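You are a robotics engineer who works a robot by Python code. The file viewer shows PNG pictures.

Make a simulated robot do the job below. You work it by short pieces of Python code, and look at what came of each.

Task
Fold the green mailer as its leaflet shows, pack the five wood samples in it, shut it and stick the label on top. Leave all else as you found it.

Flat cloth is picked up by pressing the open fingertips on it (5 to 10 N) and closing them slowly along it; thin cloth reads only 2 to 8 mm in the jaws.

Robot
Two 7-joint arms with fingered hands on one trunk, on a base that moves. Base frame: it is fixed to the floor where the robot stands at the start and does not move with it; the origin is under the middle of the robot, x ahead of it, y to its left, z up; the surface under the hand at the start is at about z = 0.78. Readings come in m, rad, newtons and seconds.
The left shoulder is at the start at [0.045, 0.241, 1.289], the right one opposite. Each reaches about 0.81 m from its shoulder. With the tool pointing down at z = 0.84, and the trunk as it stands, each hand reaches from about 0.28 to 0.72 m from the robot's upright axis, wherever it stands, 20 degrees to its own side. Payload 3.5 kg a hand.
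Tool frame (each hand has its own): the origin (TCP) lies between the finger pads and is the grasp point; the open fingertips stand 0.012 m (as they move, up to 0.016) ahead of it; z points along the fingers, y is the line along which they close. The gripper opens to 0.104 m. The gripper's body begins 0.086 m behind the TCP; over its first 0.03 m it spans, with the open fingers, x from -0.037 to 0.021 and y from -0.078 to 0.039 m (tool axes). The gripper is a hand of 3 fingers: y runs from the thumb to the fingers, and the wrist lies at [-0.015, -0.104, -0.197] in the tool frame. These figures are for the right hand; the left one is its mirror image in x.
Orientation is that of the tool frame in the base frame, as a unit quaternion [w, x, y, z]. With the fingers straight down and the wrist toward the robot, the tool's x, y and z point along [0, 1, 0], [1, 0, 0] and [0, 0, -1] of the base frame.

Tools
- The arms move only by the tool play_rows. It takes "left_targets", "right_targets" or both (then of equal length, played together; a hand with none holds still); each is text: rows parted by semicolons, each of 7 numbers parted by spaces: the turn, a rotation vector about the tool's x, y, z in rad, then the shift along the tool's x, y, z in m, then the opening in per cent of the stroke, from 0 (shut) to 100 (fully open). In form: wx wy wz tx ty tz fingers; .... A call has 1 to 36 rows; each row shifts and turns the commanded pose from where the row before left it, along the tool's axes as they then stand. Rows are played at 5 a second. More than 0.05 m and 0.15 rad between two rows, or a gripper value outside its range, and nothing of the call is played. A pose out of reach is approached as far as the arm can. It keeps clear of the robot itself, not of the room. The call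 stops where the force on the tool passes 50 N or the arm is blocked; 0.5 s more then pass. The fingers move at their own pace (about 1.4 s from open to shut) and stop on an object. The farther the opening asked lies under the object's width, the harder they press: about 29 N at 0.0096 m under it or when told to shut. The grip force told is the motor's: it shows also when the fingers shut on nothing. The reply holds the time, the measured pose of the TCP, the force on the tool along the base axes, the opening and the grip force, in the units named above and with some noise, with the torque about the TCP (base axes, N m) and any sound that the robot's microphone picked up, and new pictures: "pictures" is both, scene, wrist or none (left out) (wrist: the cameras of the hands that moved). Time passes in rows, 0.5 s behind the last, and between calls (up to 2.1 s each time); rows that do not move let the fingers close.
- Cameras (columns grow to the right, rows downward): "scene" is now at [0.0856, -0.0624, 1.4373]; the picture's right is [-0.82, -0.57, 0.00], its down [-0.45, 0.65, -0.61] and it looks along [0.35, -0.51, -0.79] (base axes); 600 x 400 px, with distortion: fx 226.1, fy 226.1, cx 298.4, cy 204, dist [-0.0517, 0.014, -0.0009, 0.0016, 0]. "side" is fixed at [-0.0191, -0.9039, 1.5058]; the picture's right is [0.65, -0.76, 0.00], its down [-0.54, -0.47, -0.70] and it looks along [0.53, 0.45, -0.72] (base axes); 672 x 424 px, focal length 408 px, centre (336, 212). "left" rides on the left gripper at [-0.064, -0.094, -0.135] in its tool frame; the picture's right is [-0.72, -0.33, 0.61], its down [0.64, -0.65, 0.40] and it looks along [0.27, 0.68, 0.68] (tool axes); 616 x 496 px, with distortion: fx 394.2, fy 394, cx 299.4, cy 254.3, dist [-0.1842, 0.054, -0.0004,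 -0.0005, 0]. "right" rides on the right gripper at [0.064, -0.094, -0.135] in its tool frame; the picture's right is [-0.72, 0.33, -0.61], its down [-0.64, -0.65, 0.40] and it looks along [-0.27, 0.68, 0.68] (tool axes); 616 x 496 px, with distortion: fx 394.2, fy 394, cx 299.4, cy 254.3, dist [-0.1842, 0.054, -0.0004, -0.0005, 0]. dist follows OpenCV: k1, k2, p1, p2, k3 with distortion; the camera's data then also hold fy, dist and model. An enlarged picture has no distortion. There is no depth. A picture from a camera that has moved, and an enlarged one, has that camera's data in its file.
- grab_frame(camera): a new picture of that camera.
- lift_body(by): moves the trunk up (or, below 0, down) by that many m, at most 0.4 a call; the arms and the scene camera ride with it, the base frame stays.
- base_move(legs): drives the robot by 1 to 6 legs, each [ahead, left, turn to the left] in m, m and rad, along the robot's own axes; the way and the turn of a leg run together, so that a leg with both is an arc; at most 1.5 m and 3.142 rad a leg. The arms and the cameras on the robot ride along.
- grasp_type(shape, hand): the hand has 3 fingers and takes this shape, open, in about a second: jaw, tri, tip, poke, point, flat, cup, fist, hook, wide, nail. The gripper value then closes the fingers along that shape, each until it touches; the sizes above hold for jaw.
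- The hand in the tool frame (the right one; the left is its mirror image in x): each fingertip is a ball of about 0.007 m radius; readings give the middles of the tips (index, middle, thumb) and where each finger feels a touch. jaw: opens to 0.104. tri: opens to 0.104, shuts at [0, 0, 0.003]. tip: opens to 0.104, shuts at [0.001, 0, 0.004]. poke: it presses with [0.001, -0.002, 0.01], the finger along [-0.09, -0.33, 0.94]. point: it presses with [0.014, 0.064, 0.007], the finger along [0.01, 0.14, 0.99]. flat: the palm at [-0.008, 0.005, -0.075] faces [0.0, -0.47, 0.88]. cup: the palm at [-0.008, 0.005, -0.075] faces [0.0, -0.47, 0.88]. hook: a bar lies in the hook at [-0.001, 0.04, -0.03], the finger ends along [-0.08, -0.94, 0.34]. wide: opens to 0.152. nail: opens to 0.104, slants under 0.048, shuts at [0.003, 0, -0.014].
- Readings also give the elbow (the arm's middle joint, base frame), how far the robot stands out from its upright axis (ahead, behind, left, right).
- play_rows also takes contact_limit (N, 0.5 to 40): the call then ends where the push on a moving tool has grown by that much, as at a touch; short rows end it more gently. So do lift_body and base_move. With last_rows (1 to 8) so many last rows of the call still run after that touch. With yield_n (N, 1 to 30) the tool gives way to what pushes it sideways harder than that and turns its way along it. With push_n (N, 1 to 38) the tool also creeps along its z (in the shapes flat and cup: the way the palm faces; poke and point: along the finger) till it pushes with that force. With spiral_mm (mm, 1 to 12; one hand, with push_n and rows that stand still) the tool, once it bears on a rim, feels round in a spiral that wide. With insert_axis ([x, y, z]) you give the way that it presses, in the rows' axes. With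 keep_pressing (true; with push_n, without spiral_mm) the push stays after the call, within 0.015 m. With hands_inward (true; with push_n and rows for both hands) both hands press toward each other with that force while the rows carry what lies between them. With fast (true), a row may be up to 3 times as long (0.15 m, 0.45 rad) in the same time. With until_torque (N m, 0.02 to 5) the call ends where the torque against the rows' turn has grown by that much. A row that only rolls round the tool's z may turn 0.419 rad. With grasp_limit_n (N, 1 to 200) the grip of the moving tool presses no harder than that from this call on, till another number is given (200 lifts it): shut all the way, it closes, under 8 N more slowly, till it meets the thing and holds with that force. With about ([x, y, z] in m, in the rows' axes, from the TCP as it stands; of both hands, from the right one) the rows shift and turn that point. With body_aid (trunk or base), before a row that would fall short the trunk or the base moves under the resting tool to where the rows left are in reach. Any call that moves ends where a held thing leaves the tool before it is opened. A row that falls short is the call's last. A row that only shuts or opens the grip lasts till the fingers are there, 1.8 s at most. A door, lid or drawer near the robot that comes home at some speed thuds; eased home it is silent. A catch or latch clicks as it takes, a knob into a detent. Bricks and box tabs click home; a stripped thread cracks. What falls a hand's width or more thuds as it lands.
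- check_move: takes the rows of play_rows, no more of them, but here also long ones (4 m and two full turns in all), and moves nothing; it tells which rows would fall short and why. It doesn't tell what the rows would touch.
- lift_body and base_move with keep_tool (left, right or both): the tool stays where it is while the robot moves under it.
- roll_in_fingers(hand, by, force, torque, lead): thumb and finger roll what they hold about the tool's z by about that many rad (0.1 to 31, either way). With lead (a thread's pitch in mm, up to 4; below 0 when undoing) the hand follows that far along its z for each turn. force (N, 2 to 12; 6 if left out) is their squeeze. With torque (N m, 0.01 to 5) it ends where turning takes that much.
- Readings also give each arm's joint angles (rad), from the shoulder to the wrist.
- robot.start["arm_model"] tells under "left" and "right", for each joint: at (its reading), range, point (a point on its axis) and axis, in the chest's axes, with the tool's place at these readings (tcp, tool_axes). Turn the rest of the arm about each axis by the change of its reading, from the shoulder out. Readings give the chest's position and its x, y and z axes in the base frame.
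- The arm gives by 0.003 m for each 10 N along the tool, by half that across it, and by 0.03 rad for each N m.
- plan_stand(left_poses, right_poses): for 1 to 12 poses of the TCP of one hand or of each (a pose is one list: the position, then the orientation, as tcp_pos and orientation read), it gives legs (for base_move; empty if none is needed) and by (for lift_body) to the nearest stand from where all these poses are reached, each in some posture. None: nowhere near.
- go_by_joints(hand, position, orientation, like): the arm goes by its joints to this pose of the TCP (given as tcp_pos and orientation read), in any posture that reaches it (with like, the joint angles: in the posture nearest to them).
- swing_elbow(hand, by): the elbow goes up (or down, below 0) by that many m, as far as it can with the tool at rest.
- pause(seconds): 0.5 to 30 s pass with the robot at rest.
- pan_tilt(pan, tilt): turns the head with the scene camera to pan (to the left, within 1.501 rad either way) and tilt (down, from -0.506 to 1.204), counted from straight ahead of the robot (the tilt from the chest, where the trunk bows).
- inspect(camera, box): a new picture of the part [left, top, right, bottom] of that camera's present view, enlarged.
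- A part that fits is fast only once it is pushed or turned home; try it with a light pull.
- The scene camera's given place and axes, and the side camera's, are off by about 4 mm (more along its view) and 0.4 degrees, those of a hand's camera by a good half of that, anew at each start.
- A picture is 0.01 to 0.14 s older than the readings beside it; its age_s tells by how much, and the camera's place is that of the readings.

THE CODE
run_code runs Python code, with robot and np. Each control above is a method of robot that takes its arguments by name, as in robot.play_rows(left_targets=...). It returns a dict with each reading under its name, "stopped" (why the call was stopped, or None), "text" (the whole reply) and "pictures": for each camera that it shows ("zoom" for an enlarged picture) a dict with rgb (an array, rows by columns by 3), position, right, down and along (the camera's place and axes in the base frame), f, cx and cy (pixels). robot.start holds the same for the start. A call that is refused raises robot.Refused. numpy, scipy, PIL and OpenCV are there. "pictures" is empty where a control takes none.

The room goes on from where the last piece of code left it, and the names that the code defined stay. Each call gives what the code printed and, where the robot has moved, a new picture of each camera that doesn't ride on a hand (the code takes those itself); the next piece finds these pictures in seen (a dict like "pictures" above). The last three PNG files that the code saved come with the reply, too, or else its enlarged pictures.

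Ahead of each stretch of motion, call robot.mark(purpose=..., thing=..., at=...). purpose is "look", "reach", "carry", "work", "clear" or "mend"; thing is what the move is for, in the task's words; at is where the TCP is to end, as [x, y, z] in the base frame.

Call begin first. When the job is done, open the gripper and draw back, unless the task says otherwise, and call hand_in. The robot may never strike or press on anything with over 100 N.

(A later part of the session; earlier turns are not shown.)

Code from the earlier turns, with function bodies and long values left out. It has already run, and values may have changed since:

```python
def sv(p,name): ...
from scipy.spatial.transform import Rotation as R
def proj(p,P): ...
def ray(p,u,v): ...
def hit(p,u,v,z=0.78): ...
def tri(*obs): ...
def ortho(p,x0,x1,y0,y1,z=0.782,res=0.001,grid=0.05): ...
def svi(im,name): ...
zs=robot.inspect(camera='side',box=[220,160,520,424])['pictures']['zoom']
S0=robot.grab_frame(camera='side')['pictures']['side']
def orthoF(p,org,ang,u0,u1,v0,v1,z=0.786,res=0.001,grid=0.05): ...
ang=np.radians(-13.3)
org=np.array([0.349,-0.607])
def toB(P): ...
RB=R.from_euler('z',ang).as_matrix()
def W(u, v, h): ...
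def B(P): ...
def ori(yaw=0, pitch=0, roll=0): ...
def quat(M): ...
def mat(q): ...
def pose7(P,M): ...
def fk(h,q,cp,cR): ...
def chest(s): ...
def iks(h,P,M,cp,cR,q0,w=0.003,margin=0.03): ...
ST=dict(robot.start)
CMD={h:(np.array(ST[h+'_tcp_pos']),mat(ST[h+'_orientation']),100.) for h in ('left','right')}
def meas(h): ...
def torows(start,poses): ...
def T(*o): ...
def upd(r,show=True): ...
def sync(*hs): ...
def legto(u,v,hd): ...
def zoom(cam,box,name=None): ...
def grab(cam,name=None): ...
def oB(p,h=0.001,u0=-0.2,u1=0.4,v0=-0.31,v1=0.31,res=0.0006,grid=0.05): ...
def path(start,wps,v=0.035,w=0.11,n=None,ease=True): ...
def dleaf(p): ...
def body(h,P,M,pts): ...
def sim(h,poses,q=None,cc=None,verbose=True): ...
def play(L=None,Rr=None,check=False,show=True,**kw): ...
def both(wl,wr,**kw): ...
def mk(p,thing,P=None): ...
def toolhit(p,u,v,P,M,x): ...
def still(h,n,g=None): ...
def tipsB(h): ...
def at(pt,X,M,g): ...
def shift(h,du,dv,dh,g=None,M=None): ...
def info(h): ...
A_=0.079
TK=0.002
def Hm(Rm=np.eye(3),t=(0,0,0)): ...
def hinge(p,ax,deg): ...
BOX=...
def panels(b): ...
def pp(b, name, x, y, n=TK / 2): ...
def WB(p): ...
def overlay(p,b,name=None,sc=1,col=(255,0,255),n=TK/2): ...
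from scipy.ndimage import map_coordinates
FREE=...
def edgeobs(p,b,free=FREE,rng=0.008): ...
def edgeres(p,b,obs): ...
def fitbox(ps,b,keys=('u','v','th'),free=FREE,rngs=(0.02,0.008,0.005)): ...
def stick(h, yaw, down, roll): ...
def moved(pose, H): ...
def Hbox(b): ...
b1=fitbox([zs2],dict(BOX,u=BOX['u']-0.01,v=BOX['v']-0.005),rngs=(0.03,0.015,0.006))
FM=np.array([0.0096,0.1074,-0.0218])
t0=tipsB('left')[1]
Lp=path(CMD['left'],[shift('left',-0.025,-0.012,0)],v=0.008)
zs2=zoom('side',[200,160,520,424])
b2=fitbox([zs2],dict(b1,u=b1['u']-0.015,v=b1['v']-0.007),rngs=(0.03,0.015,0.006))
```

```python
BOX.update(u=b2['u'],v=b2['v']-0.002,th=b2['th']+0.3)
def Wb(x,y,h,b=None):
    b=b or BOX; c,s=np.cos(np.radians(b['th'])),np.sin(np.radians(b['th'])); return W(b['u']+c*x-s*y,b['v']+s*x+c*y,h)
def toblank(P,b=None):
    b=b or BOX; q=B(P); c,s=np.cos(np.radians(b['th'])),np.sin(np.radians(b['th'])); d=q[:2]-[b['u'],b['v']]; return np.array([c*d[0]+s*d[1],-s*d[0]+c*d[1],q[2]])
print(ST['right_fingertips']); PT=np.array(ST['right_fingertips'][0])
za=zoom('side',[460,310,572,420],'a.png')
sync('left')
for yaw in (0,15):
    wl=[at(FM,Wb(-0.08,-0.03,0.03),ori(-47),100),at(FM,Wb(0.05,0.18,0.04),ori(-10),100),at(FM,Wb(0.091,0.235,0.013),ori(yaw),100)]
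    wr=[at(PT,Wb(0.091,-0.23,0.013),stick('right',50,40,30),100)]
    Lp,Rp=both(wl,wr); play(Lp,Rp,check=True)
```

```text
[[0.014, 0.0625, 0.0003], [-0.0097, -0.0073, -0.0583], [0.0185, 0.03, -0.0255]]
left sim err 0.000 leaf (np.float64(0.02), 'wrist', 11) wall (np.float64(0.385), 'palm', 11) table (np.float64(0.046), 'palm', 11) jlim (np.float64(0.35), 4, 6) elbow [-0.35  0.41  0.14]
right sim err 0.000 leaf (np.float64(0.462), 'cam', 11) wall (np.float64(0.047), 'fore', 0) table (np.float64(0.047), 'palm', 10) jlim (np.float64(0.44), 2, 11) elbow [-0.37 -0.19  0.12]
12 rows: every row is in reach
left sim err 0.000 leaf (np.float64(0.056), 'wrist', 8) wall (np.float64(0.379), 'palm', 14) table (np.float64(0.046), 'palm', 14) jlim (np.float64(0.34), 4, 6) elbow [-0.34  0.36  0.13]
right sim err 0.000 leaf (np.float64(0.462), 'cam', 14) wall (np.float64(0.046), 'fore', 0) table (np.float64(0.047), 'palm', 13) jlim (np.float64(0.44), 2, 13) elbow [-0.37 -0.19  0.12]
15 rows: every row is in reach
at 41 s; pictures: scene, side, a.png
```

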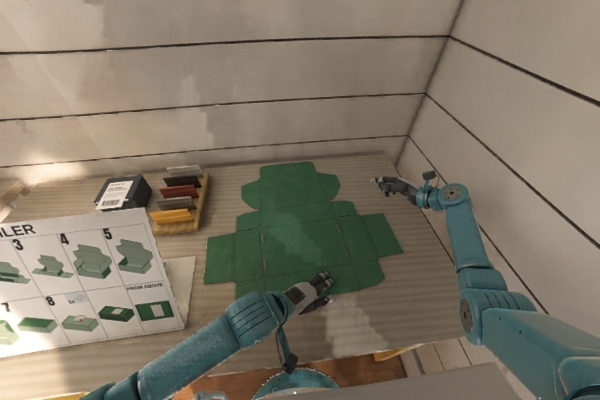

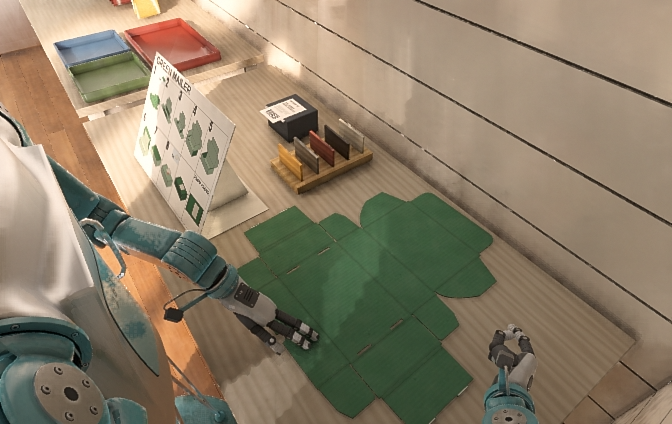

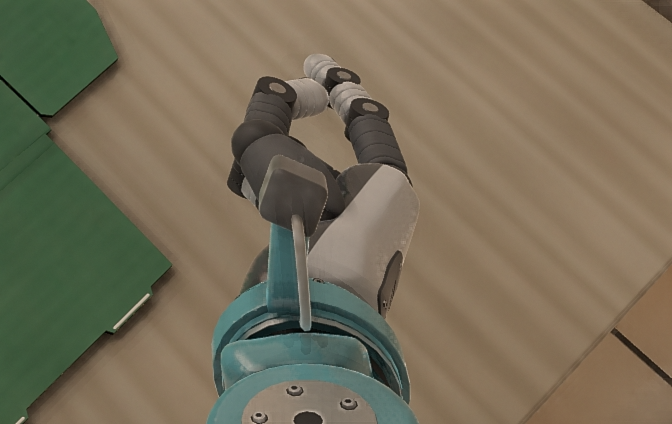

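```python
mk('reach','green mailer',Lp[-1][0]); r=play(Lp,Rp); info('left'); info('right')
Lp=path(CMD['left'],[shift('left',0,0,-0.004)],n=2)+[None]*0; Rp=path(CMD['right'],[shift('right',0,0,-0.003)],n=2)
Lp+= [Lp[-1]]*4; Rp+=[Rp[-1]]*4
r=play(Lp,Rp,push_n=2.5); info('left'); info('right')
zs2=zoom('side',[220,170,480,400],'a.png')
```

```text
t 44.4 stopped: None
left B [-0.0289  0.1966 -0.0134] F [-0.9  0.4  0.9] w 0.0961 gf 0.0 elb [-0.34  0.36  0.13]
right B [ 0.0582 -0.1792  0.0266] F [-0.6  0.7 -0.2] w 0.0961 gf 0.0 elb [-0.37 -0.24  0.12]
>> ['left_touch: [-, [0.0098, 0.1054, -0.0143], -]', "left joints allow a turn about the tool's z of: [4.014, -0.873]", "right joints allow a turn about the tool's z of: [2.269, -6.109]"]
tips [[0.068, 0.209, 0.0103], [0.0708, 0.2343, 0.0057], [0.036, 0.1715, 0.0328]] tool [[-0.0122, 0.0966, -0.0251], [0.0115, 0.1058, -0.0202], [-0.04, 0.0558, -0.0475]] T [-0.01 -0.06  0.  ]
tips [[0.0973, -0.2277, 0.0116], [0.019, -0.2088, 0.0604], [0.0731, -0.2164, 0.0436]] tool [[0.014, 0.0625, 0.0003], [-0.0097, -0.0073, -0.0583], [0.0185, 0.03, -0.0255]] T [ 0.   -0.01  0.01]
t 46.1 stopped: None
left B [-0.0298  0.1964 -0.0165] F [-1.   0.3  4.4] w 0.0961 gf 0.0 elb [-0.34  0.35  0.13]
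right B [ 0.0591 -0.1776  0.0222] F [ 0.8 -0.1  2.1] w 0.0961 gf 0.1 elb [-0.37 -0.24  0.12]
>> ['left_mean force: [-0.38, -0.34, 4.0]', 'left_touch: [-, [0.0105, 0.1073, -0.0159], -]', 'right_mean force: [-0.33, 0.22, 2.13]', 'right_touch: [[0.011, 0.0691, 0.0057], -, -]', "left joints allow a turn about the tool's z of: [4.014, -0.873]", "right joints allow a turn about the tool's z of: [2.269, -6.109]"]
tips [[0.0669, 0.2086, 0.0083], [0.0712, 0.2338, 0.0043], [0.0345, 0.1711, 0.0303]] tool [[-0.0122, 0.0966, -0.0251], [0.0111, 0.1071, -0.0208], [-0.04, 0.0558, -0.0475]] T [ 0.18 -0.44  0.01]
tips [[0.0984, -0.2269, 0.0082], [0.0198, -0.207, 0.0558], [0.074, -0.2146, 0.0395]] tool [[0.0143, 0.063, -0.0007], [-0.0097, -0.0073, -0.0583], [0.0185, 0.03, -0.0255]] T [-0.09 -0.08  0.08]
at 46 s; pictures: scene, side, a.png
```

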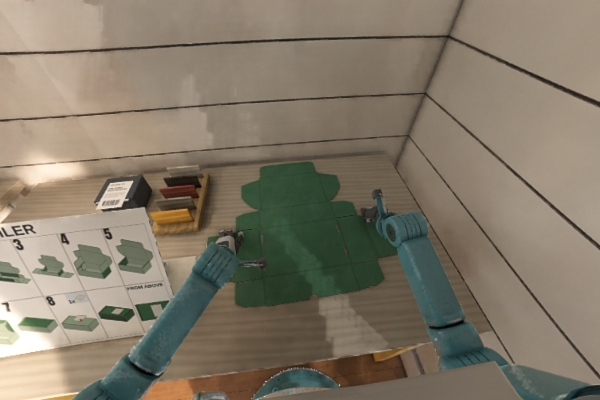

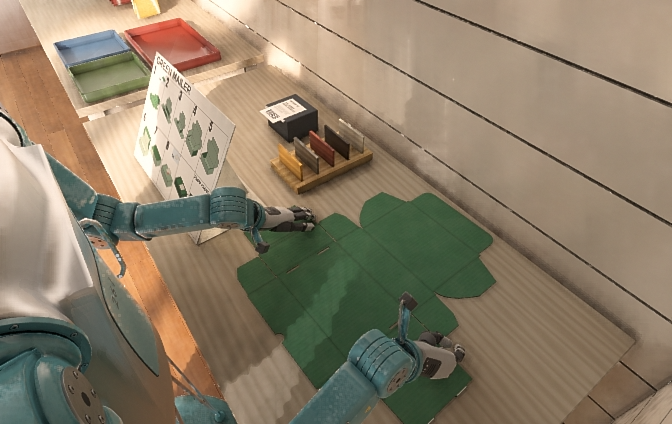

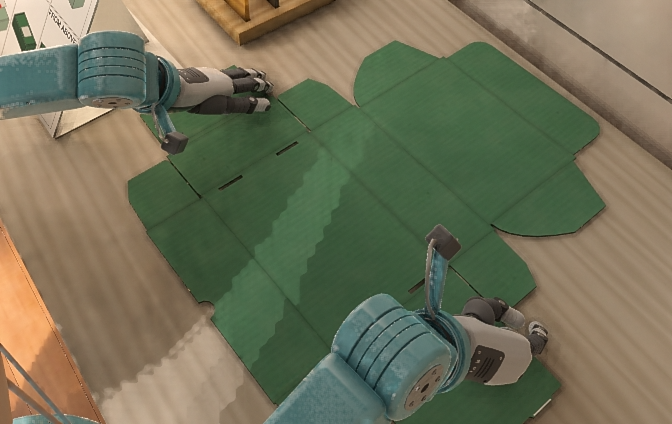

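```python
Lp,Rp=both([shift('left',-0.03,-0.008,0)],[shift('right',-0.055,-0.008,0)],v=0.011)
mk('carry','green mailer',Rp[-1][0]); r=play(Lp,Rp,push_n=2.5,keep_pressing=True); info('left'); info('right')
zs2=zoom('side',[190,160,520,424]); b2=fitbox([zs2],dict(BOX,u=-0.036,v=-0.01,th=0.3),rngs=(0.02,0.01,0.006)); overlay(zs2,b2,'a.png',1)
```

```text
t 48.2 stopped: None
left B [-0.0564  0.19   -0.0102] F [-0.3  0.   1.3] w 0.0961 gf 0.1 elb [-0.37  0.36  0.12]
right B [ 0.0182 -0.1784  0.0163] F [ 4.9 -1.  12. ] w 0.0 gf 0.1 elb [-0.42 -0.24  0.12]
>> ['left_still pressing with: 2.5', 'left_touch: [-, [0.0099, 0.1043, -0.0123], -]', 'right_still pressing with: 2.5', 'right_touch: [[0.0152, 0.0706, 0.0044], -, -]', "left joints allow a turn about the tool's z of: [4.363, -0.698]", "right joints allow a turn about the tool's z of: [1.92, -6.109]"]
tips [[0.0404, 0.2021, 0.0141], [0.0422, 0.2269, 0.0064], [0.0081, 0.1645, 0.0362]] tool [[-0.0122, 0.0966, -0.0251], [0.0112, 0.1047, -0.0169], [-0.04, 0.0558, -0.0475]] T [ 0.06 -0.14  0.01]
tips [[0.0603, -0.2282, 0.0068], [-0.0219, -0.2075, 0.0493], [0.0328, -0.2151, 0.0346]] tool [[0.0176, 0.0635, -0.0014], [-0.0097, -0.0073, -0.0583], [0.0185, 0.03, -0.0255]] T [-0.63 -0.6   0.18]
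{'u': -0.0304, 'v': -0.0057, 'th': 2.2373} n 147 rms mm 1.57
at 48 s; pictures: scene, side, a.png
```

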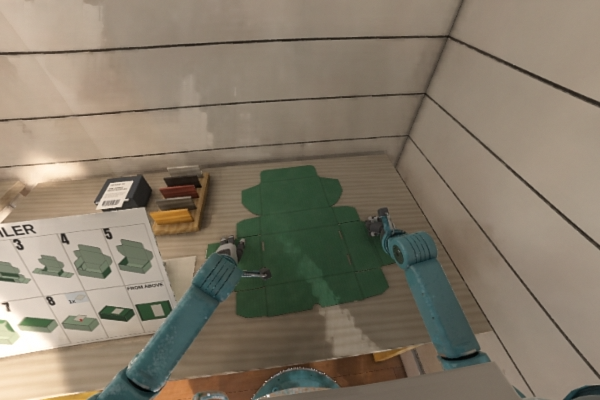

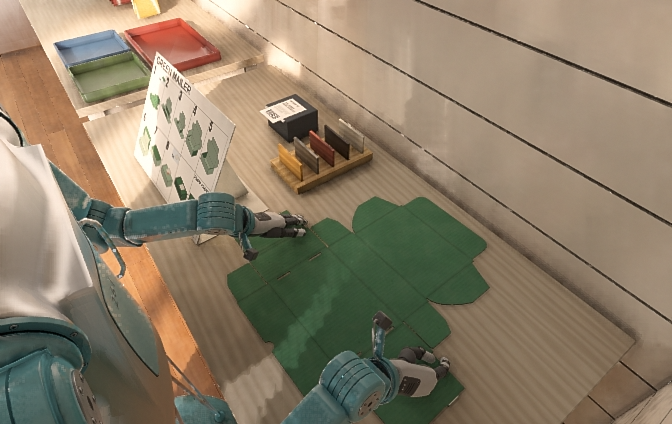

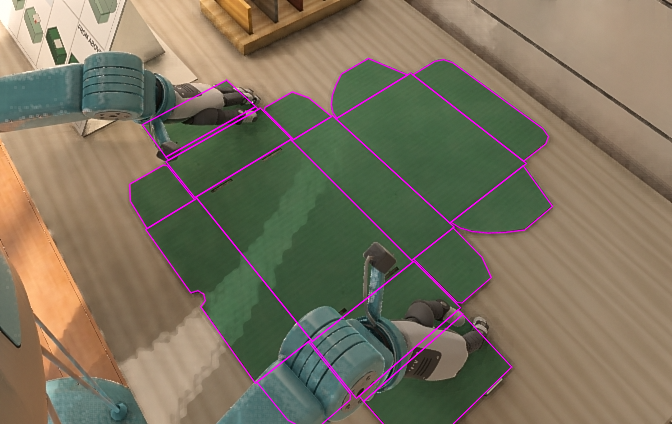

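```python
Lp,Rp=both([shift('left',-0.006,-0.002,-0.002)],[shift('right',-0.024,-0.002,0.0045)],v=0.01)
mk('carry','green mailer',Rp[-1][0]); r=play(Lp,Rp); info('left'); info('right')
zs2=zoom('side',[190,160,520,424]); b2=fitbox([zs2],dict(BOX,u=-0.045,v=-0.008,th=0.3),rngs=(0.02,0.01,0.006))
svi(orthoF(S0,org,ang,-0.33,-0.25,-0.15,0.3,z=0.78,res=0.0005,grid=0.01),'a.png')
```

```text
t 49.8 stopped: None
left B [-0.0617  0.1877 -0.0129] F [0.8 0.1 0.6] w 0.0961 gf 0.0 elb [-0.37  0.36  0.13]
right B [-0.0063 -0.1802  0.0225] F [ 3.8  0.8 10.7] w 0.0958 gf 0.1 elb [-0.44 -0.24  0.12]
>> ['left_touch: [-, [0.0122, 0.1043, -0.016], -]', 'right_touch: [[0.0085, 0.0657, 0.0065], -, -]', "left joints allow a turn about the tool's z of: [4.363, -0.698]", "right joints allow a turn about the tool's z of: [1.222, -6.109]"]
tips [[0.0352, 0.1999, 0.0109], [0.0401, 0.2248, 0.0064], [0.0031, 0.1623, 0.0332]] tool [[-0.0122, 0.0966, -0.0251], [0.0106, 0.1077, -0.0203], [-0.04, 0.0558, -0.0475]] T [-0.01 -0.02  0.03]
tips [[0.0306, -0.2265, 0.0082], [-0.0463, -0.2095, 0.0556], [0.0084, -0.2169, 0.0406]] tool [[0.0112, 0.0599, 0.0008], [-0.0097, -0.0073, -0.0583], [0.0185, 0.03, -0.0255]] T [-0.54 -0.54  0.21]
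{'u': -0.0455, 'v': 0.0004, 'th': -1.4201} n 144 rms mm 1.61
at 50 s; pictures: scene, side, a.png
```

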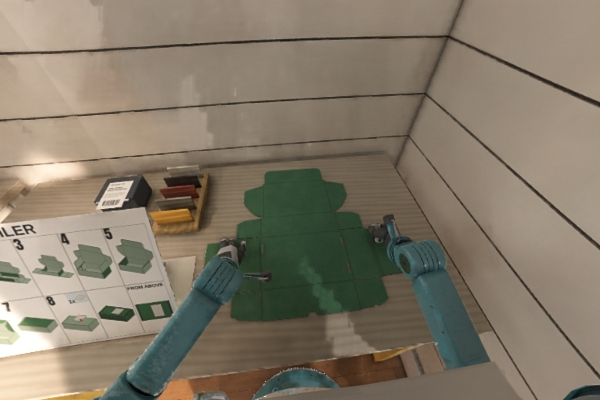

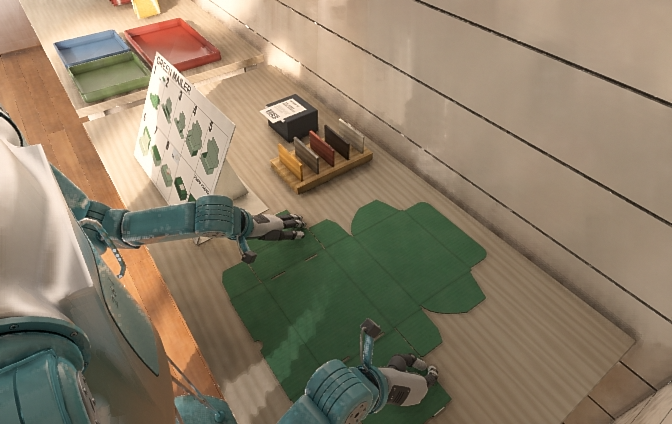

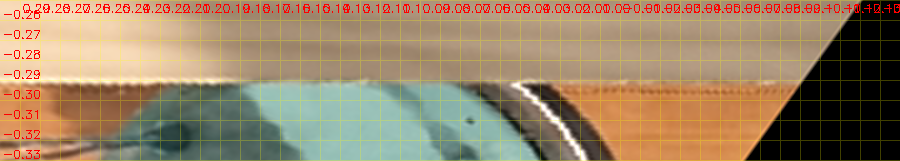

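```python
Lp,Rp=both([shift('left',-0.013,-0.002,-0.002)],[shift('right',0.0,-0.002,0.003)],v=0.01)
Lp+=[Lp[-1]]*2; Rp+=[Rp[-1]]*2
mk('carry','green mailer',Lp[-1][0]); r=play(Lp,Rp); info('left'); info('right')
zs2=zoom('side',[190,160,520,424]); b2=fitbox([zs2],dict(BOX,u=-0.05,v=-0.002,th=0.),rngs=(0.02,0.01,0.006))
```

```text
t 51.3 stopped: None
left B [-0.0768  0.185  -0.0151] F [ 0.7 -0.2  1.8] w 0.0961 gf 0.1 elb [-0.38  0.35  0.12]
right B [-0.0092 -0.1812  0.022 ] F [1.5 3.4 8.9] w 0.0958 gf 0.0 elb [-0.44 -0.25  0.12]
>> ['left_mean force: [0.5, 0.09, 1.75]', 'left_touch: [-, [0.0117, 0.105, -0.016], -]', 'right_mean force: [2.84, 2.73, 9.03]', 'right_touch: [[0.0105, 0.0676, 0.0068], -, -]', "left joints allow a turn about the tool's z of: [4.538, -0.698]", "right joints allow a turn about the tool's z of: [1.222, -6.109]"]
tips [[0.0198, 0.1974, 0.0097], [0.0238, 0.2227, 0.0056], [-0.0124, 0.1597, 0.0316]] tool [[-0.0122, 0.0966, -0.0251], [0.0112, 0.1069, -0.0206], [-0.04, 0.0558, -0.0475]] T [ 0.07 -0.2   0.03]
tips [[0.0287, -0.228, 0.0087], [-0.0488, -0.2106, 0.0553], [0.0057, -0.2179, 0.0399]] tool [[0.0128, 0.0603, 0.0], [-0.0097, -0.0073, -0.0583], [0.0185, 0.03, -0.0255]] T [-0.37 -0.33  0.22]
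{'u': -0.054, 'v': -0.0041, 'th': 0.5268} n 154 rms mm 1.67
at 52 s; pictures: scene, side, 129_zoom.png
```

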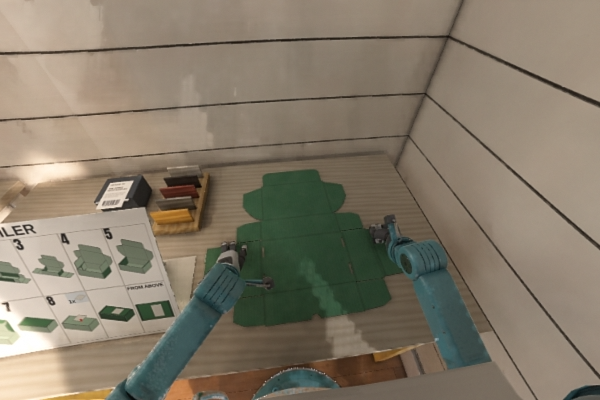

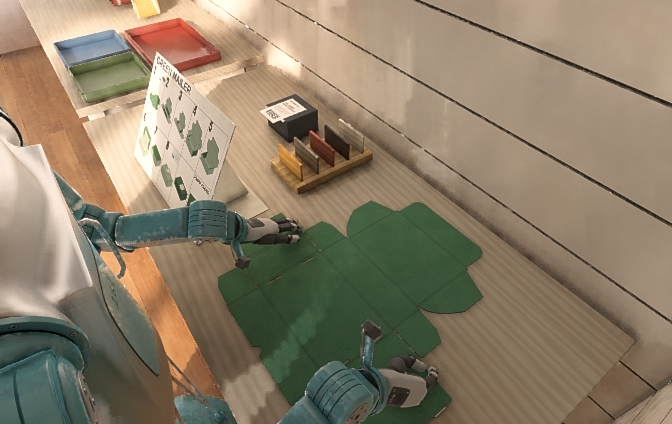

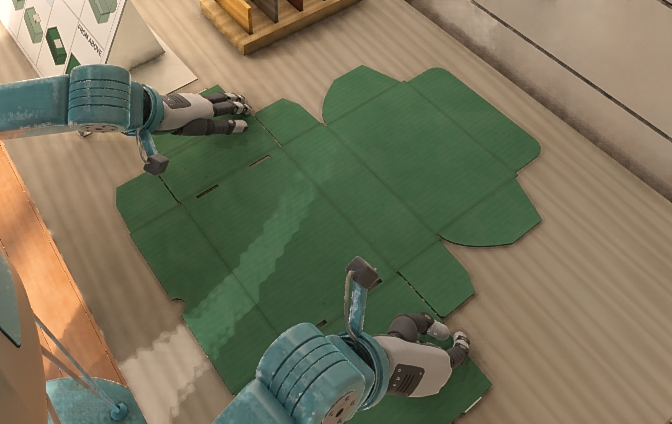

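```python
mk('carry','green mailer',np.array(ST['right_tcp_pos'])+RB@[-0.195,0,0])
r=upd(robot.base_move(legs=[[-0.195,0,0]])); sync('left','right'); info('left'); info('right'); print(B([*r['robot x, y, heading'][:2],0]),r['robot x, y, heading'])
zs2=zoom('side',[100,190,460,424],'a.png'); zc2=zoom('scene',[180,150,430,330],'b.png')
b2=fitbox([zs2],dict(BOX,u=-0.25,v=-0.004,th=0.),rngs=(0.02,0.01,0.006)); b3=fitbox([zc2],dict(BOX,u=-0.25,v=-0.004,th=0.),rngs=(0.02,0.01,0.006))
```

```text
t 53.8 stopped: None
left B [-0.2733  0.1849 -0.0138] F [-1.   0.2  3.1] w 0.0 gf 0.1 elb [-0.58  0.36  0.12]
right B [-0.2073 -0.1858  0.0216] F [ 0.5 -3.6  8.4] w 0.0958 gf 0.1 elb [-0.64 -0.24  0.12]
tips [[-0.1776, 0.1973, 0.01], [-0.1741, 0.2221, 0.0057], [-0.2091, 0.1596, 0.0332]] tool [[-0.012, 0.0957, -0.0237], [0.011, 0.1054, -0.019], [-0.04, 0.0558, -0.0475]] T [ 0.14 -0.36  0.02]
tips [[-0.1689, -0.2352, 0.0075], [-0.2474, -0.2143, 0.0552], [-0.193, -0.2227, 0.0397]] tool [[0.0129, 0.0629, 0.0003], [-0.0097, -0.0073, -0.0583], [0.0185, 0.03, -0.0255]] T [-0.55 -0.39 -0.12]
[-0.68434321  0.06254454 -0.78      ] [-0.3026, -0.3887, -0.228]
{'u': -0.2547, 'v': -0.0079, 'th': 0.8257} n 125 rms mm 1.78
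{'u': -0.2478, 'v': -0.0099, 'th': 2.3496} n 138 rms mm 2.78
at 54 s; pictures: scene, side, a.png, b.png
```

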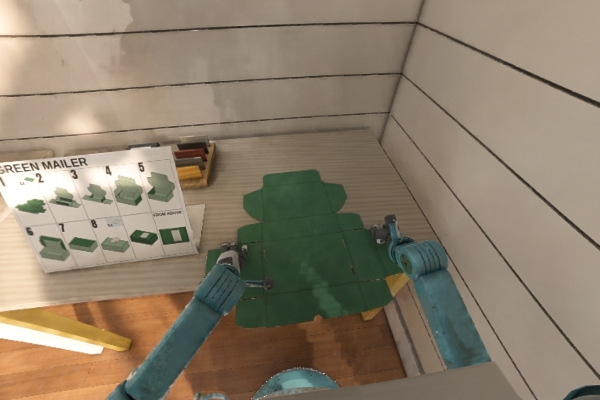

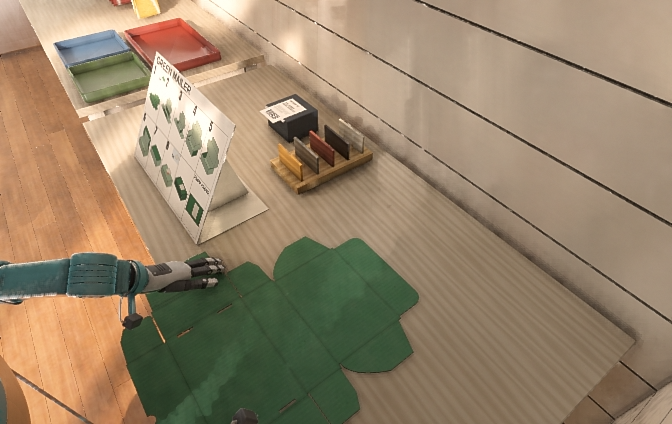

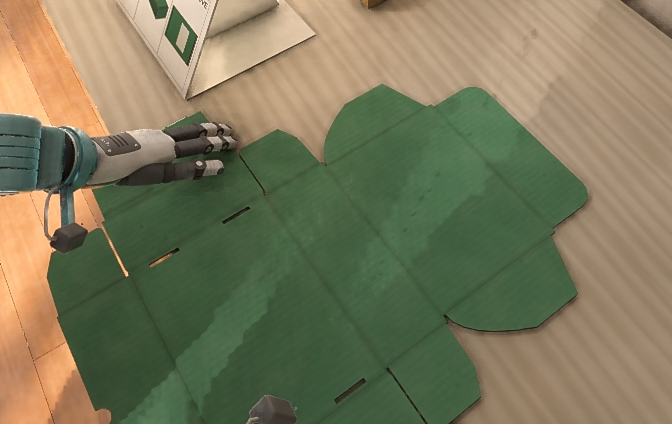

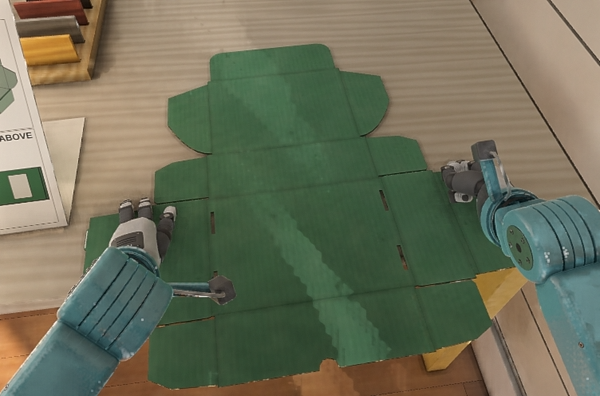

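```python
BOX.update(u=-0.2547,v=-0.010,th=1.1,uE=-0.291)
zA=zoom('scene',[0,160,110,240],'a.png'); zB=zoom('scene',[90,150,200,230],'b.png'); zC=zoom('scene',[90,200,200,270],'c.png')
```

```text
at 54 s; pictures: a.png, b.png, c.png
```

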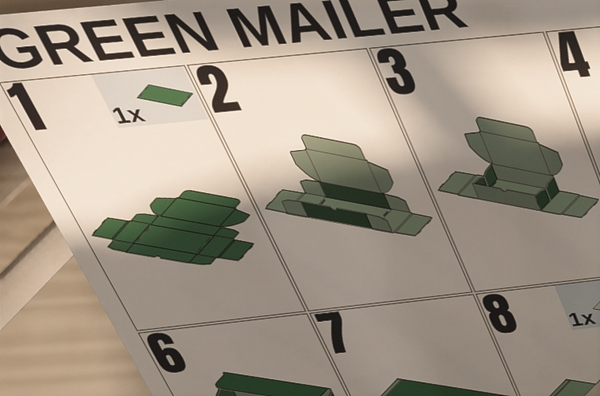

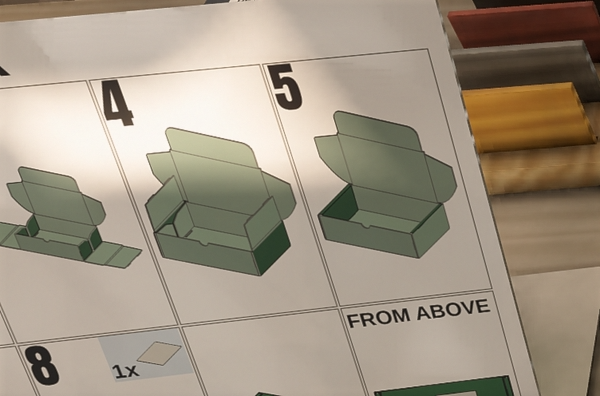

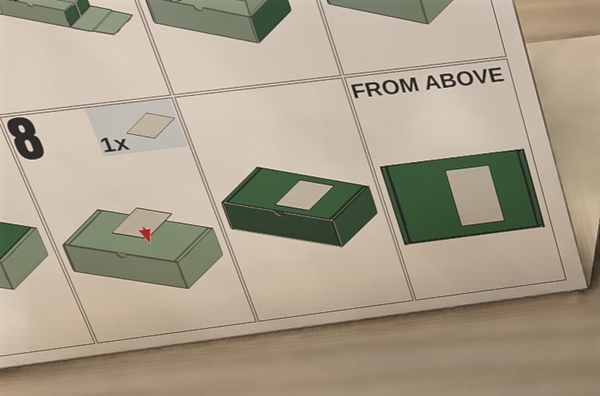

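```python
def jawtip(g,h='right'): # mid-point of index and middle tips
    return np.array([-0.0025 if h=='right' else 0.0025,0.007+0.052*g/100,0.0035])
def fork(al,psi,rr,vv,nn,g=80,lag=0,down=5):
    # al: back wall's angle; fingertips at radius rr, side vv, nn under the sheet
    a=np.radians(al); X=Wb(A_+rr*np.cos(a)+nn*np.sin(a),vv,rr*np.sin(a)-nn*np.cos(a)+0.001)
    M=RB@R.from_euler('z',BOX['th'],degrees=True).as_matrix()@R.from_euler('y',-(al-lag),degrees=True).as_matrix()@RB.T@stick('right',psi,down,90)
    return at(jawtip(g),X,M,g)
preR=at(jawtip(80),Wb(0.235,-0.212,0.03),stick('right',40,8,90),80)
wr=[at(PT,Wb(0.11,-0.235,0.05),stick('right',50,35,40),100),(preR[0]+[0,0,0.01],preR[1],100)]
wl=[at(FM,Wb(0.075,0.21,0.035),ori(10),100),at(FM,Wb(-0.04,0.05,0.04),ori(-30),100),at(FM,Wb(-0.069,0.0,0.018),ori(-45),100)]
Lp,Rp=both(wl,wr); play(Lp,Rp,check=True)
arc=[fork(a,np.interp(a,[0,30,60,115],[40,60,85,105]),0.155,-0.15,0.008,lag=np.interp(a,[0,20,70,115],[0,10,10,25])) for a in np.linspace(12,115,14)]
play(Rr=path(CMD['right'],wr+[preR]+arc,v=0.1,w=0.2),check=True)
```

```text
left sim err 0.000 leaf (np.float64(0.124), 'palm', 0) wall (np.float64(0.497), 'palm', 15) table (np.float64(0.046), 'palm', 0) jlim (np.float64(0.21), 4, 10) elbow [-0.58  0.39  0.13]
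right sim err 0.000 leaf (np.float64(0.48), 'tcp', 0) wall (np.float64(0.108), 'fore', 15) table (np.float64(0.046), 'palm', 0) jlim (np.float64(0.44), 4, 1) elbow [-0.42 -0.22  0.19]
16 rows: left hand would fall short: row 11, 12, 13 (row 11: the arm would meet the robot's body; short by 0.004 m and 0.017 rad; another posture of the arm reaches the last pose; with body_aid the robot looks for a place from which the rows are in reach)
left fingertips at the last pose, as now bent (base frame): [[0.007, -0.546, 0.8], [0.031, -0.541, 0.795], [-0.039, -0.527, 0.823]]
right fingertips at the last pose, as now bent (base frame): [[0.287, -0.831, 0.806], [0.234, -0.832, 0.883], [0.27, -0.845, 0.842]]
right sim err 0.000 leaf (np.float64(0.45), 'tcp', 13) wall (np.float64(0.082), 'fore', 17) table (np.float64(0.032), 'palm', 9) jlim (np.float64(0.42), 2, 9) elbow [-0.63 -0.2   0.12]
22 rows: every row is in reach
at 54 s; pictures: scene, side
```

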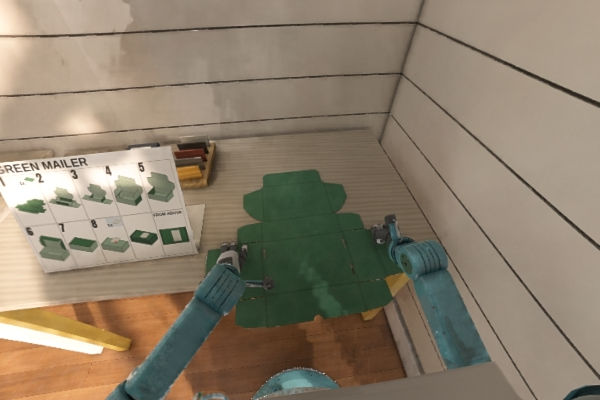

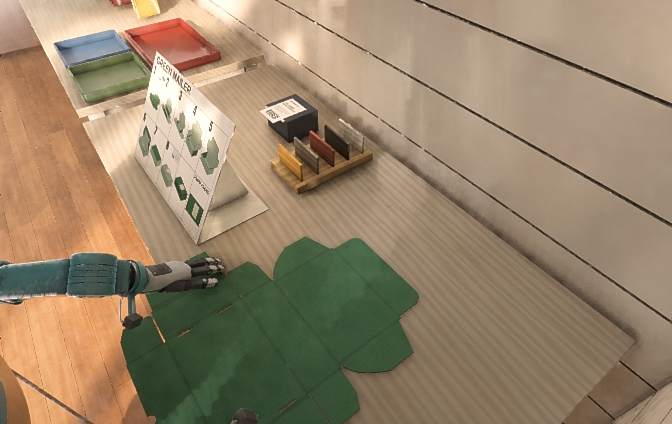

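```python
wl=[at(FM,Wb(0.075,0.20,0.035),ori(5),100),at(FM,Wb(-0.01,0.07,0.04),ori(-45),100),at(FM,Wb(-0.069,0.01,0.018),ori(-62),100)]
Lp,Rp=both(wl,wr)
if play(Lp,Rp,check=True):
    mk('reach','green mailer back wall',Rp[-1][0]); r=play(Lp,Rp); info('left')
    r=upd(robot.grasp_type(shape='jaw',hand='right'),False); info('right')
```

```text
left sim err 0.000 leaf (np.float64(0.123), 'palm', 0) wall (np.float64(0.526), 'palm', 16) table (np.float64(0.045), 'palm', 0) jlim (np.float64(0.26), 4, 10) elbow [-0.54  0.44  0.16]
right sim err 0.000 leaf (np.float64(0.48), 'tcp', 0) wall (np.float64(0.108), 'fore', 16) table (np.float64(0.045), 'palm', 0) jlim (np.float64(0.44), 4, 2) elbow [-0.42 -0.22  0.19]
17 rows: every row is in reach
t 57.7 stopped: None
left B [-0.3821  0.0871 -0.0044] F [-0.  -0.3  0.5] w 0.0 gf 0.0 elb [-0.54  0.43  0.15]
right B [-0.011  -0.218   0.0888] F [-0.  -0.4 -0.1] w 0.0 gf 0.0 elb [-0.43 -0.25  0.19]
>> ["left joints allow a turn about the tool's z of: [4.014, -0.873]", "right joints allow a turn about the tool's z of: [0.698, -2.443]"]
tips [[-0.3475, -0.003, 0.0191], [-0.3218, -0.0009, 0.0143], [-0.391, 0.019, 0.043]] tool [[-0.012, 0.0957, -0.0237], [0.0117, 0.106, -0.019], [-0.04, 0.0558, -0.0475]] T [ 0.03 -0.05  0.02]
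tips [[-0.0114, -0.2267, 0.0298], [-0.0205, -0.2113, 0.0373], [-0.0028, -0.2113, 0.1427]] tool [[0.0066, 0.059, 0.0023], [-0.0111, 0.0512, 0.0043], [0.0001, -0.0551, 0.003]] T [-0.   -0.03  0.  ]
at 59 s; pictures: scene, side
```

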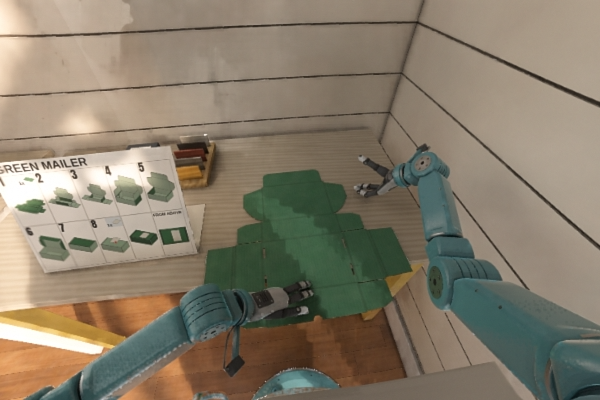

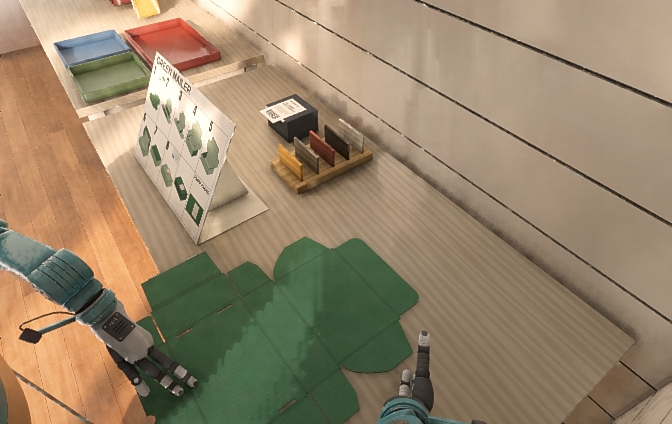

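```python
FM=np.array([0.0112,0.106,-0.0195])
Lp,Rp=both([shift('left',0,0,-0.017)],[preR],v=0.004); Lp+=[Lp[-1]]*2; Rp+=[Rp[-1]]*2
mk('work','green mailer back wall',Lp[-1][0]); r=play(Lp,Rp); info('left'); info('right')
zs2=zoom('side',[130,210,460,424],'a.png'); R6=grab('right','b.png')
```

```text
t 61.2 stopped: None
left B [-0.3839  0.0883 -0.019 ] F [ 0.1 -0.1  3. ] w 0.0 gf 0.0 elb [-0.55  0.43  0.15]
right B [-0.0098 -0.217   0.0772] F [ 1.1  0.3 -0.7] w 0.0809 gf 0.0 elb [-0.43 -0.25  0.19]
>> ['left_mean force: [-0.39, 0.33, 2.58]', 'left_touch: [-, [0.0116, 0.1066, -0.0152], -]', 'right_mean force: [-0.21, 0.22, -0.03]', "left joints allow a turn about the tool's z of: [4.014, -0.873]", "right joints allow a turn about the tool's z of: [0.524, -2.269]"]
tips [[-0.3497, -0.0014, 0.006], [-0.3242, 0.0006, 0.0027], [-0.3932, 0.021, 0.0294]] tool [[-0.012, 0.0957, -0.0237], [0.0114, 0.1058, -0.0203], [-0.04, 0.0558, -0.0475]] T [-0.33 -0.24 -0.03]
tips [[-0.008, -0.2232, 0.0286], [-0.0188, -0.2091, 0.028], [-0.0028, -0.2112, 0.1247]] tool [[0.0061, 0.0485, 0.0041], [-0.0117, 0.049, 0.0051], [0.0, -0.0483, 0.0025]] T [-0.02  0.04  0.02]
at 61 s; pictures: scene, side, a.png, b.png
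```

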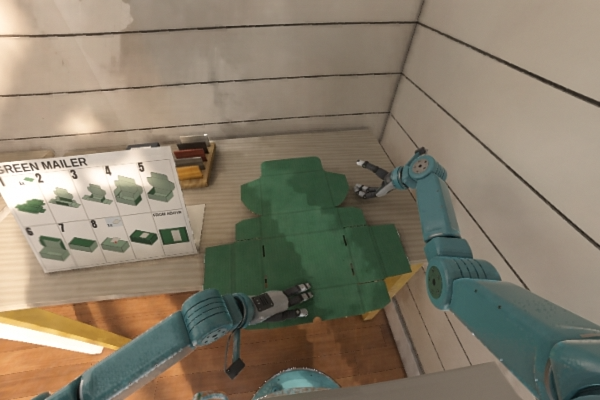

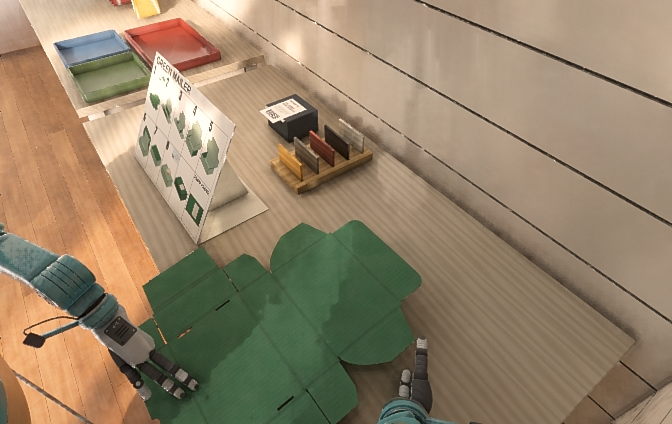

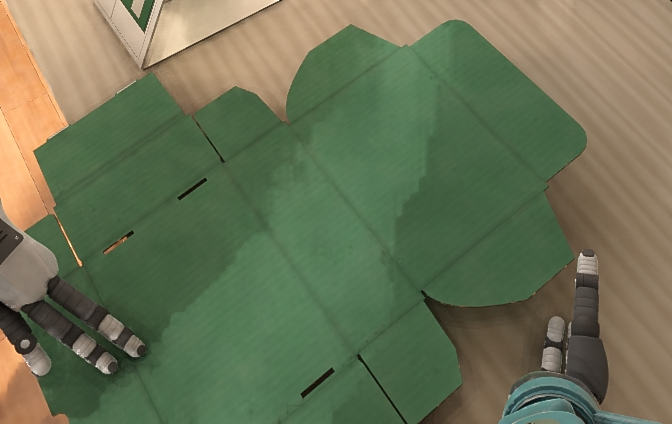

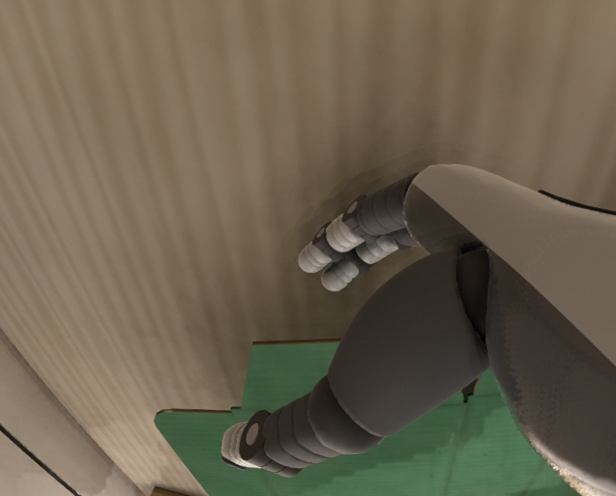

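```python
def edgeobs(p,b,free=FREE,rng=0.008):
    im=p['rgb'].astype(float); gr=(im[...,1]-im[...,0])/(im.sum(-1)+20); obs=[]; Hh_,Ww=gr.shape; pn=panels(b)
    for k,idx in free.items():
        H,poly=pn[k]; poly=np.array(poly); cen=poly.mean(0)
        for i in idx:
            a,c=poly[i],poly[(i+1)%len(poly)]; L=np.linalg.norm(c-a); n=np.array([(c-a)[1],-(c-a)[0]])/L
            if n@(a-cen)<0: n=-n
            for t in np.linspace(0.15,0.85,max(2,int(L/0.008))):
                q=a+t*(c-a)
                X=np.array([WB((H@np.r_[q+s*n,TK,1])[:3]) for s in(-rng,rng)]); X=X[0]+np.linspace(0,1,65)[:,None]*(X[1]-X[0])
                uv=proj(p,X)
                if uv.min()<2 or uv[:,0].max()>Ww-3 or uv[:,1].max()>Hh_-3: continue
                g=map_coordinates(gr,[uv[:,1],uv[:,0]],order=1)
                if g[:6].min()<0.07 or g[-6:].max()>-0.025: continue
                j=np.argmax(g<0.6*g[:6].mean()); obs.append((k,q-BIAS*n,c-a,uv[j]))
    return obs
for BIAS in (0.0007,0.0012,0.0017): fitbox([zs],dict(BOX,u=0,v=0,th=0))
BIAS=0.0012
zc2=zoom('scene',[180,140,430,330])
b2=fitbox([zs2],dict(BOX,tilt=10),keys=('u','v','th','tilt','K','lid'),rngs=(0.025,0.012,0.006)); overlay(zs2,b2,'a.png'); overlay(R6,b2,'b.png'); overlay(zc2,b2,'c.png')
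print(pp(b2,'wR',0.222,-0.179,0),pp(b2,'wR',0.279,-0.179,0),pp(b2,'eKR',0.138,-0.196,0))
```

```text
{'u': 0.0015, 'v': 0.0021, 'th': 0.023} n 186 rms mm 0.89
{'u': 0.0015, 'v': 0.0018, 'th': 0.0456} n 185 rms mm 0.54
{'u': 0.0014, 'v': 0.0015, 'th': 0.0724} n 187 rms mm 0.47
{'u': -0.2548, 'v': -0.0092, 'th': 1.1452, 'tilt': 11.3629, 'K': -3.5539, 'lid': 1.2378} n 123 rms mm 0.51
[-0.03297401 -0.18370317  0.04426722] [ 0.02330576 -0.18256491  0.05322775] [-0.11565473 -0.20237727  0.0314893 ]
at 61 s; pictures: a.png, b.png, c.png
```

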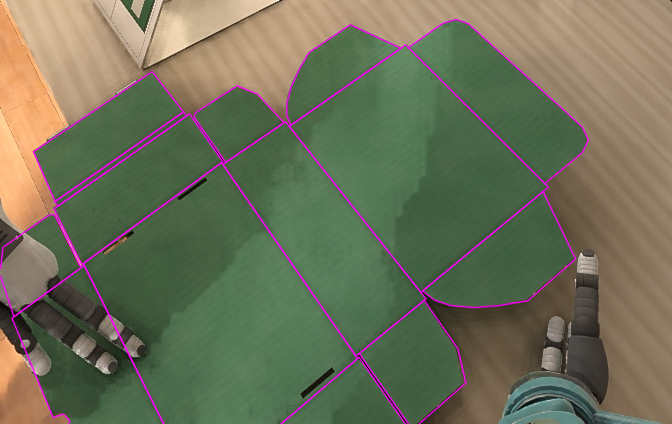

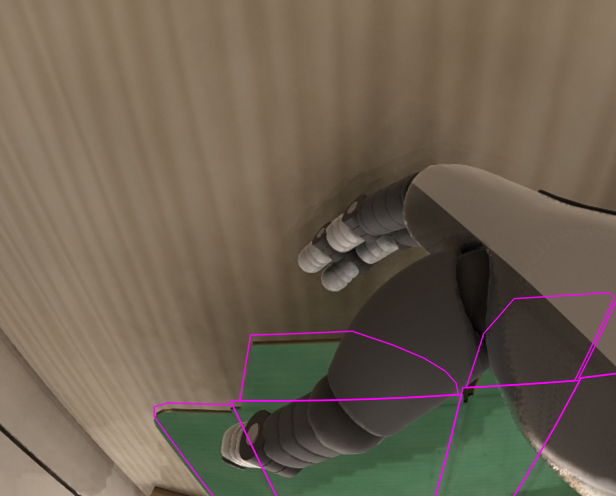

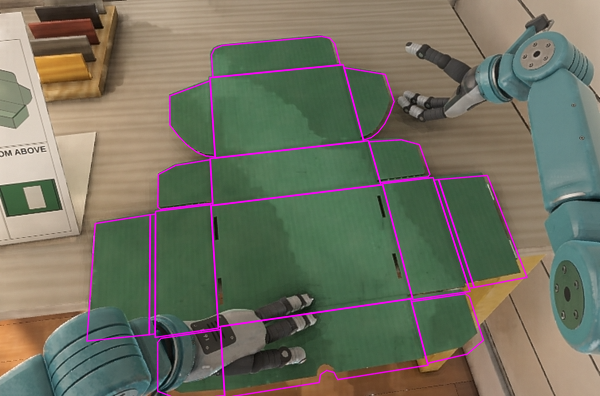

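```python
BIAS=0.0015
BOX.update(u=-0.2548,v=-0.0095,th=1.2)
insR=at(jawtip(80),Wb(0.232,-0.150,0.028),stick('right',42,6,90),80)
Rp=path(CMD['right'],[insR],v=0.02)
mk('reach','green mailer back wall',Rp[-1][0]); r=play(Rr=Rp,show=False)
Lp=path(CMD['left'],[shift('left',0,0,0.012)],n=3)
Lp+=path(Lp[-1],[at(FM,Wb(-0.055,0.008,0.03),ori(-60),100),at(FM,Wb(0.03,0.0,0.04),ori(-42),100),at(FM,Wb(0.038,0.0,0.018),ori(-40),100)],v=0.03)
Lp+=path(Lp[-1],[at(FM,Wb(0.038,0.0,-0.002),ori(-40),100)],v=0.006); Lp+=[Lp[-1]]*2
if play(L=Lp,check=True):
    mk('work','green mailer',Lp[-1][0]); r=play(L=Lp); info('left'); info('right')
zs2=zoom('side',[130,210,460,424],'a.png'); R6=grab('right','b.png')
```

```text
>> ['left_touch: [-, [0.0108, 0.1071, -0.0145], -]', "right joints allow a turn about the tool's z of: [0.698, -2.269]"]
left sim err 0.000 leaf (np.float64(0.238), 'wrist', 14) wall (np.float64(0.491), 'palm', 9) table (np.float64(0.034), 'palm', 15) jlim (np.float64(0.32), 4, 4) elbow [-0.53  0.36  0.13]
18 rows: every row is in reach
t 66.9 stopped: None
left B [-0.3023  0.0482 -0.018 ] F [-0.2  2.3  7.9] w 0.0 gf 0.1 elb [-0.53  0.36  0.13]
right B [-0.0147 -0.1572  0.0751] F [ 0.3  0.2 -1.5] w 0.0813 gf 0.1 elb [-0.44 -0.24  0.18]
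>> ['left_mean force: [-0.96, 2.53, 7.57]', 'left_touch: [-, [0.0109, 0.1081, -0.0175], -]', 'right_mean force: [0.19, -0.52, -1.76]', 'right_touch: [[0.0062, 0.042, -0.0246], [-0.0129, 0.0426, 0.0027], -]', "left joints allow a turn about the tool's z of: [3.491, -0.698]"]
tips [[-0.2357, -0.0229, 0.0094], [-0.2127, -0.0123, 0.0061], [-0.286, -0.0175, 0.0309]] tool [[-0.0118, 0.0973, -0.0249], [0.011, 0.1081, -0.0214], [-0.04, 0.0558, -0.0475]] T [-0.54 -0.72  0.14]
tips [[-0.0116, -0.1627, 0.0265], [-0.0228, -0.1488, 0.0258], [-0.009, -0.1519, 0.1228]] tool [[0.0061, 0.0485, 0.0041], [-0.0117, 0.049, 0.0051], [0.0, -0.0483, 0.0025]] T [ 0.   -0.06  0.01]
at 67 s; pictures: scene, side, a.png, b.png
```

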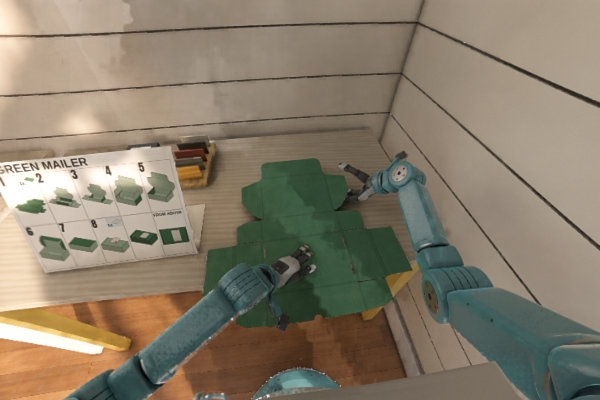

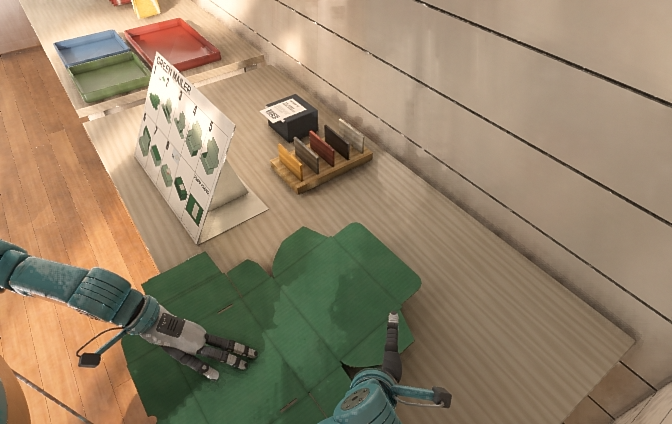

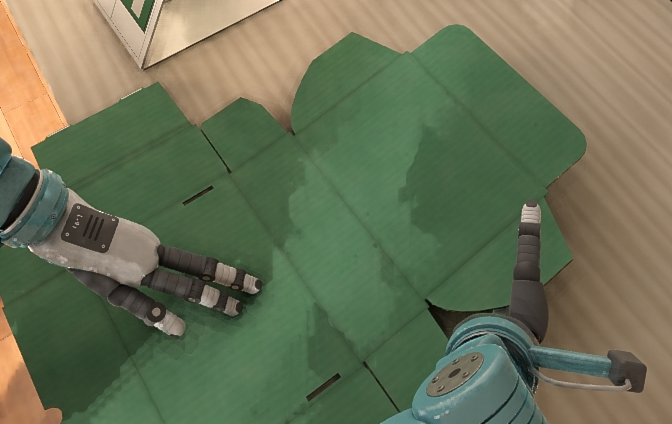

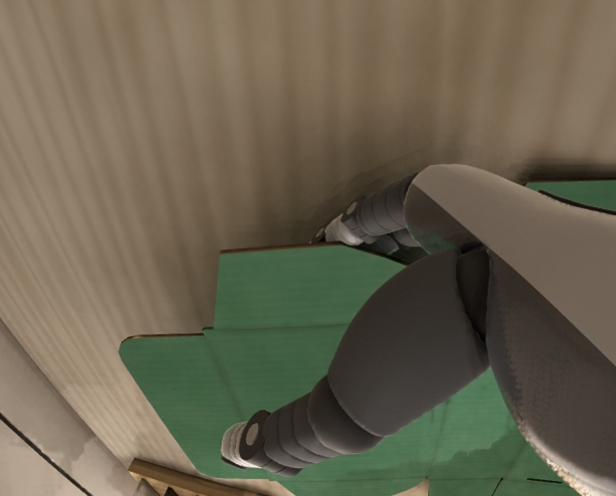

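```python
def farc(als): return [fork(a,np.interp(a,[13,30,60,115],[42,60,85,100]),0.155,np.interp(a,[13,40],[-0.150,-0.143]),0.008,lag=np.interp(a,[13,30,70,120],[13,4,4,20]),down=np.interp(a,[13,30],[6,2])) for a in als]
Rp=path(CMD['right'],farc([20,30,40,50,60]),v=0.015,w=0.1); Rp+=[Rp[-1]]*3
if play(Rr=Rp,check=True):
    mk('work','green mailer back wall',Rp[-1][0]); r=play(Rr=Rp); info('left'); info('right')
zs2=zoom('side',[130,190,460,424],'a.png'); R6=grab('right','b.png')
b2=fitbox([zs2],dict(BOX,K=58),keys=('u','v','th','K','lid'),rngs=(0.025,0.012,0.006)); overlay(zs2,b2,'a.png'); overlay(R6,b2,'b.png')
```

```text
right sim err 0.000 leaf (np.float64(0.445), 'tcp', 11) wall (np.float64(0.085), 'fore', 16) table (np.float64(0.041), 'palm', 0) jlim (np.float64(0.61), 2, 0) elbow [-0.5  -0.29  0.16]
21 rows: every row is in reach
t 71.3 stopped: None
left B [-0.303   0.0473 -0.0156] F [ 0.5  0.  10.4] w 0.096 gf 0.0 elb [-0.53  0.36  0.13]
right B [-0.1268 -0.1502  0.1603] F [ 1.1 -0.5 -1. ] w 0.0812 gf 0.0 elb [-0.5  -0.28  0.16]
>> ['left_mean force: [0.28, 0.5, 9.77]', 'left_touch: [-, [0.0107, 0.1063, -0.0145], -]', 'right_mean force: [1.52, -0.5, -1.34]', 'right_touch: [-, [-0.0117, 0.0429, 0.0039], -]', "right joints allow a turn about the tool's z of: [1.571, -1.396]"]
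tips [[-0.2369, -0.022, 0.0118], [-0.2152, -0.012, 0.0085], [-0.2873, -0.0181, 0.0339]] tool [[-0.0106, 0.0961, -0.024], [0.011, 0.1062, -0.0203], [-0.04, 0.0558, -0.0475]] T [-0.55 -0.87  0.01]
tips [[-0.0836, -0.1475, 0.1381], [-0.0936, -0.1466, 0.1245], [-0.1667, -0.1468, 0.1875]] tool [[0.0056, 0.0482, 0.0041], [-0.0113, 0.0475, 0.0037], [0.0, -0.0483, 0.0025]] T [-0.01 -0.03  0.01]
{'u': -0.2544, 'v': -0.0104, 'th': 0.8924, 'K': 56.3505, 'lid': 5.6181} n 107 rms mm 0.74
at 71 s; pictures: scene, side, a.png, b.png
```

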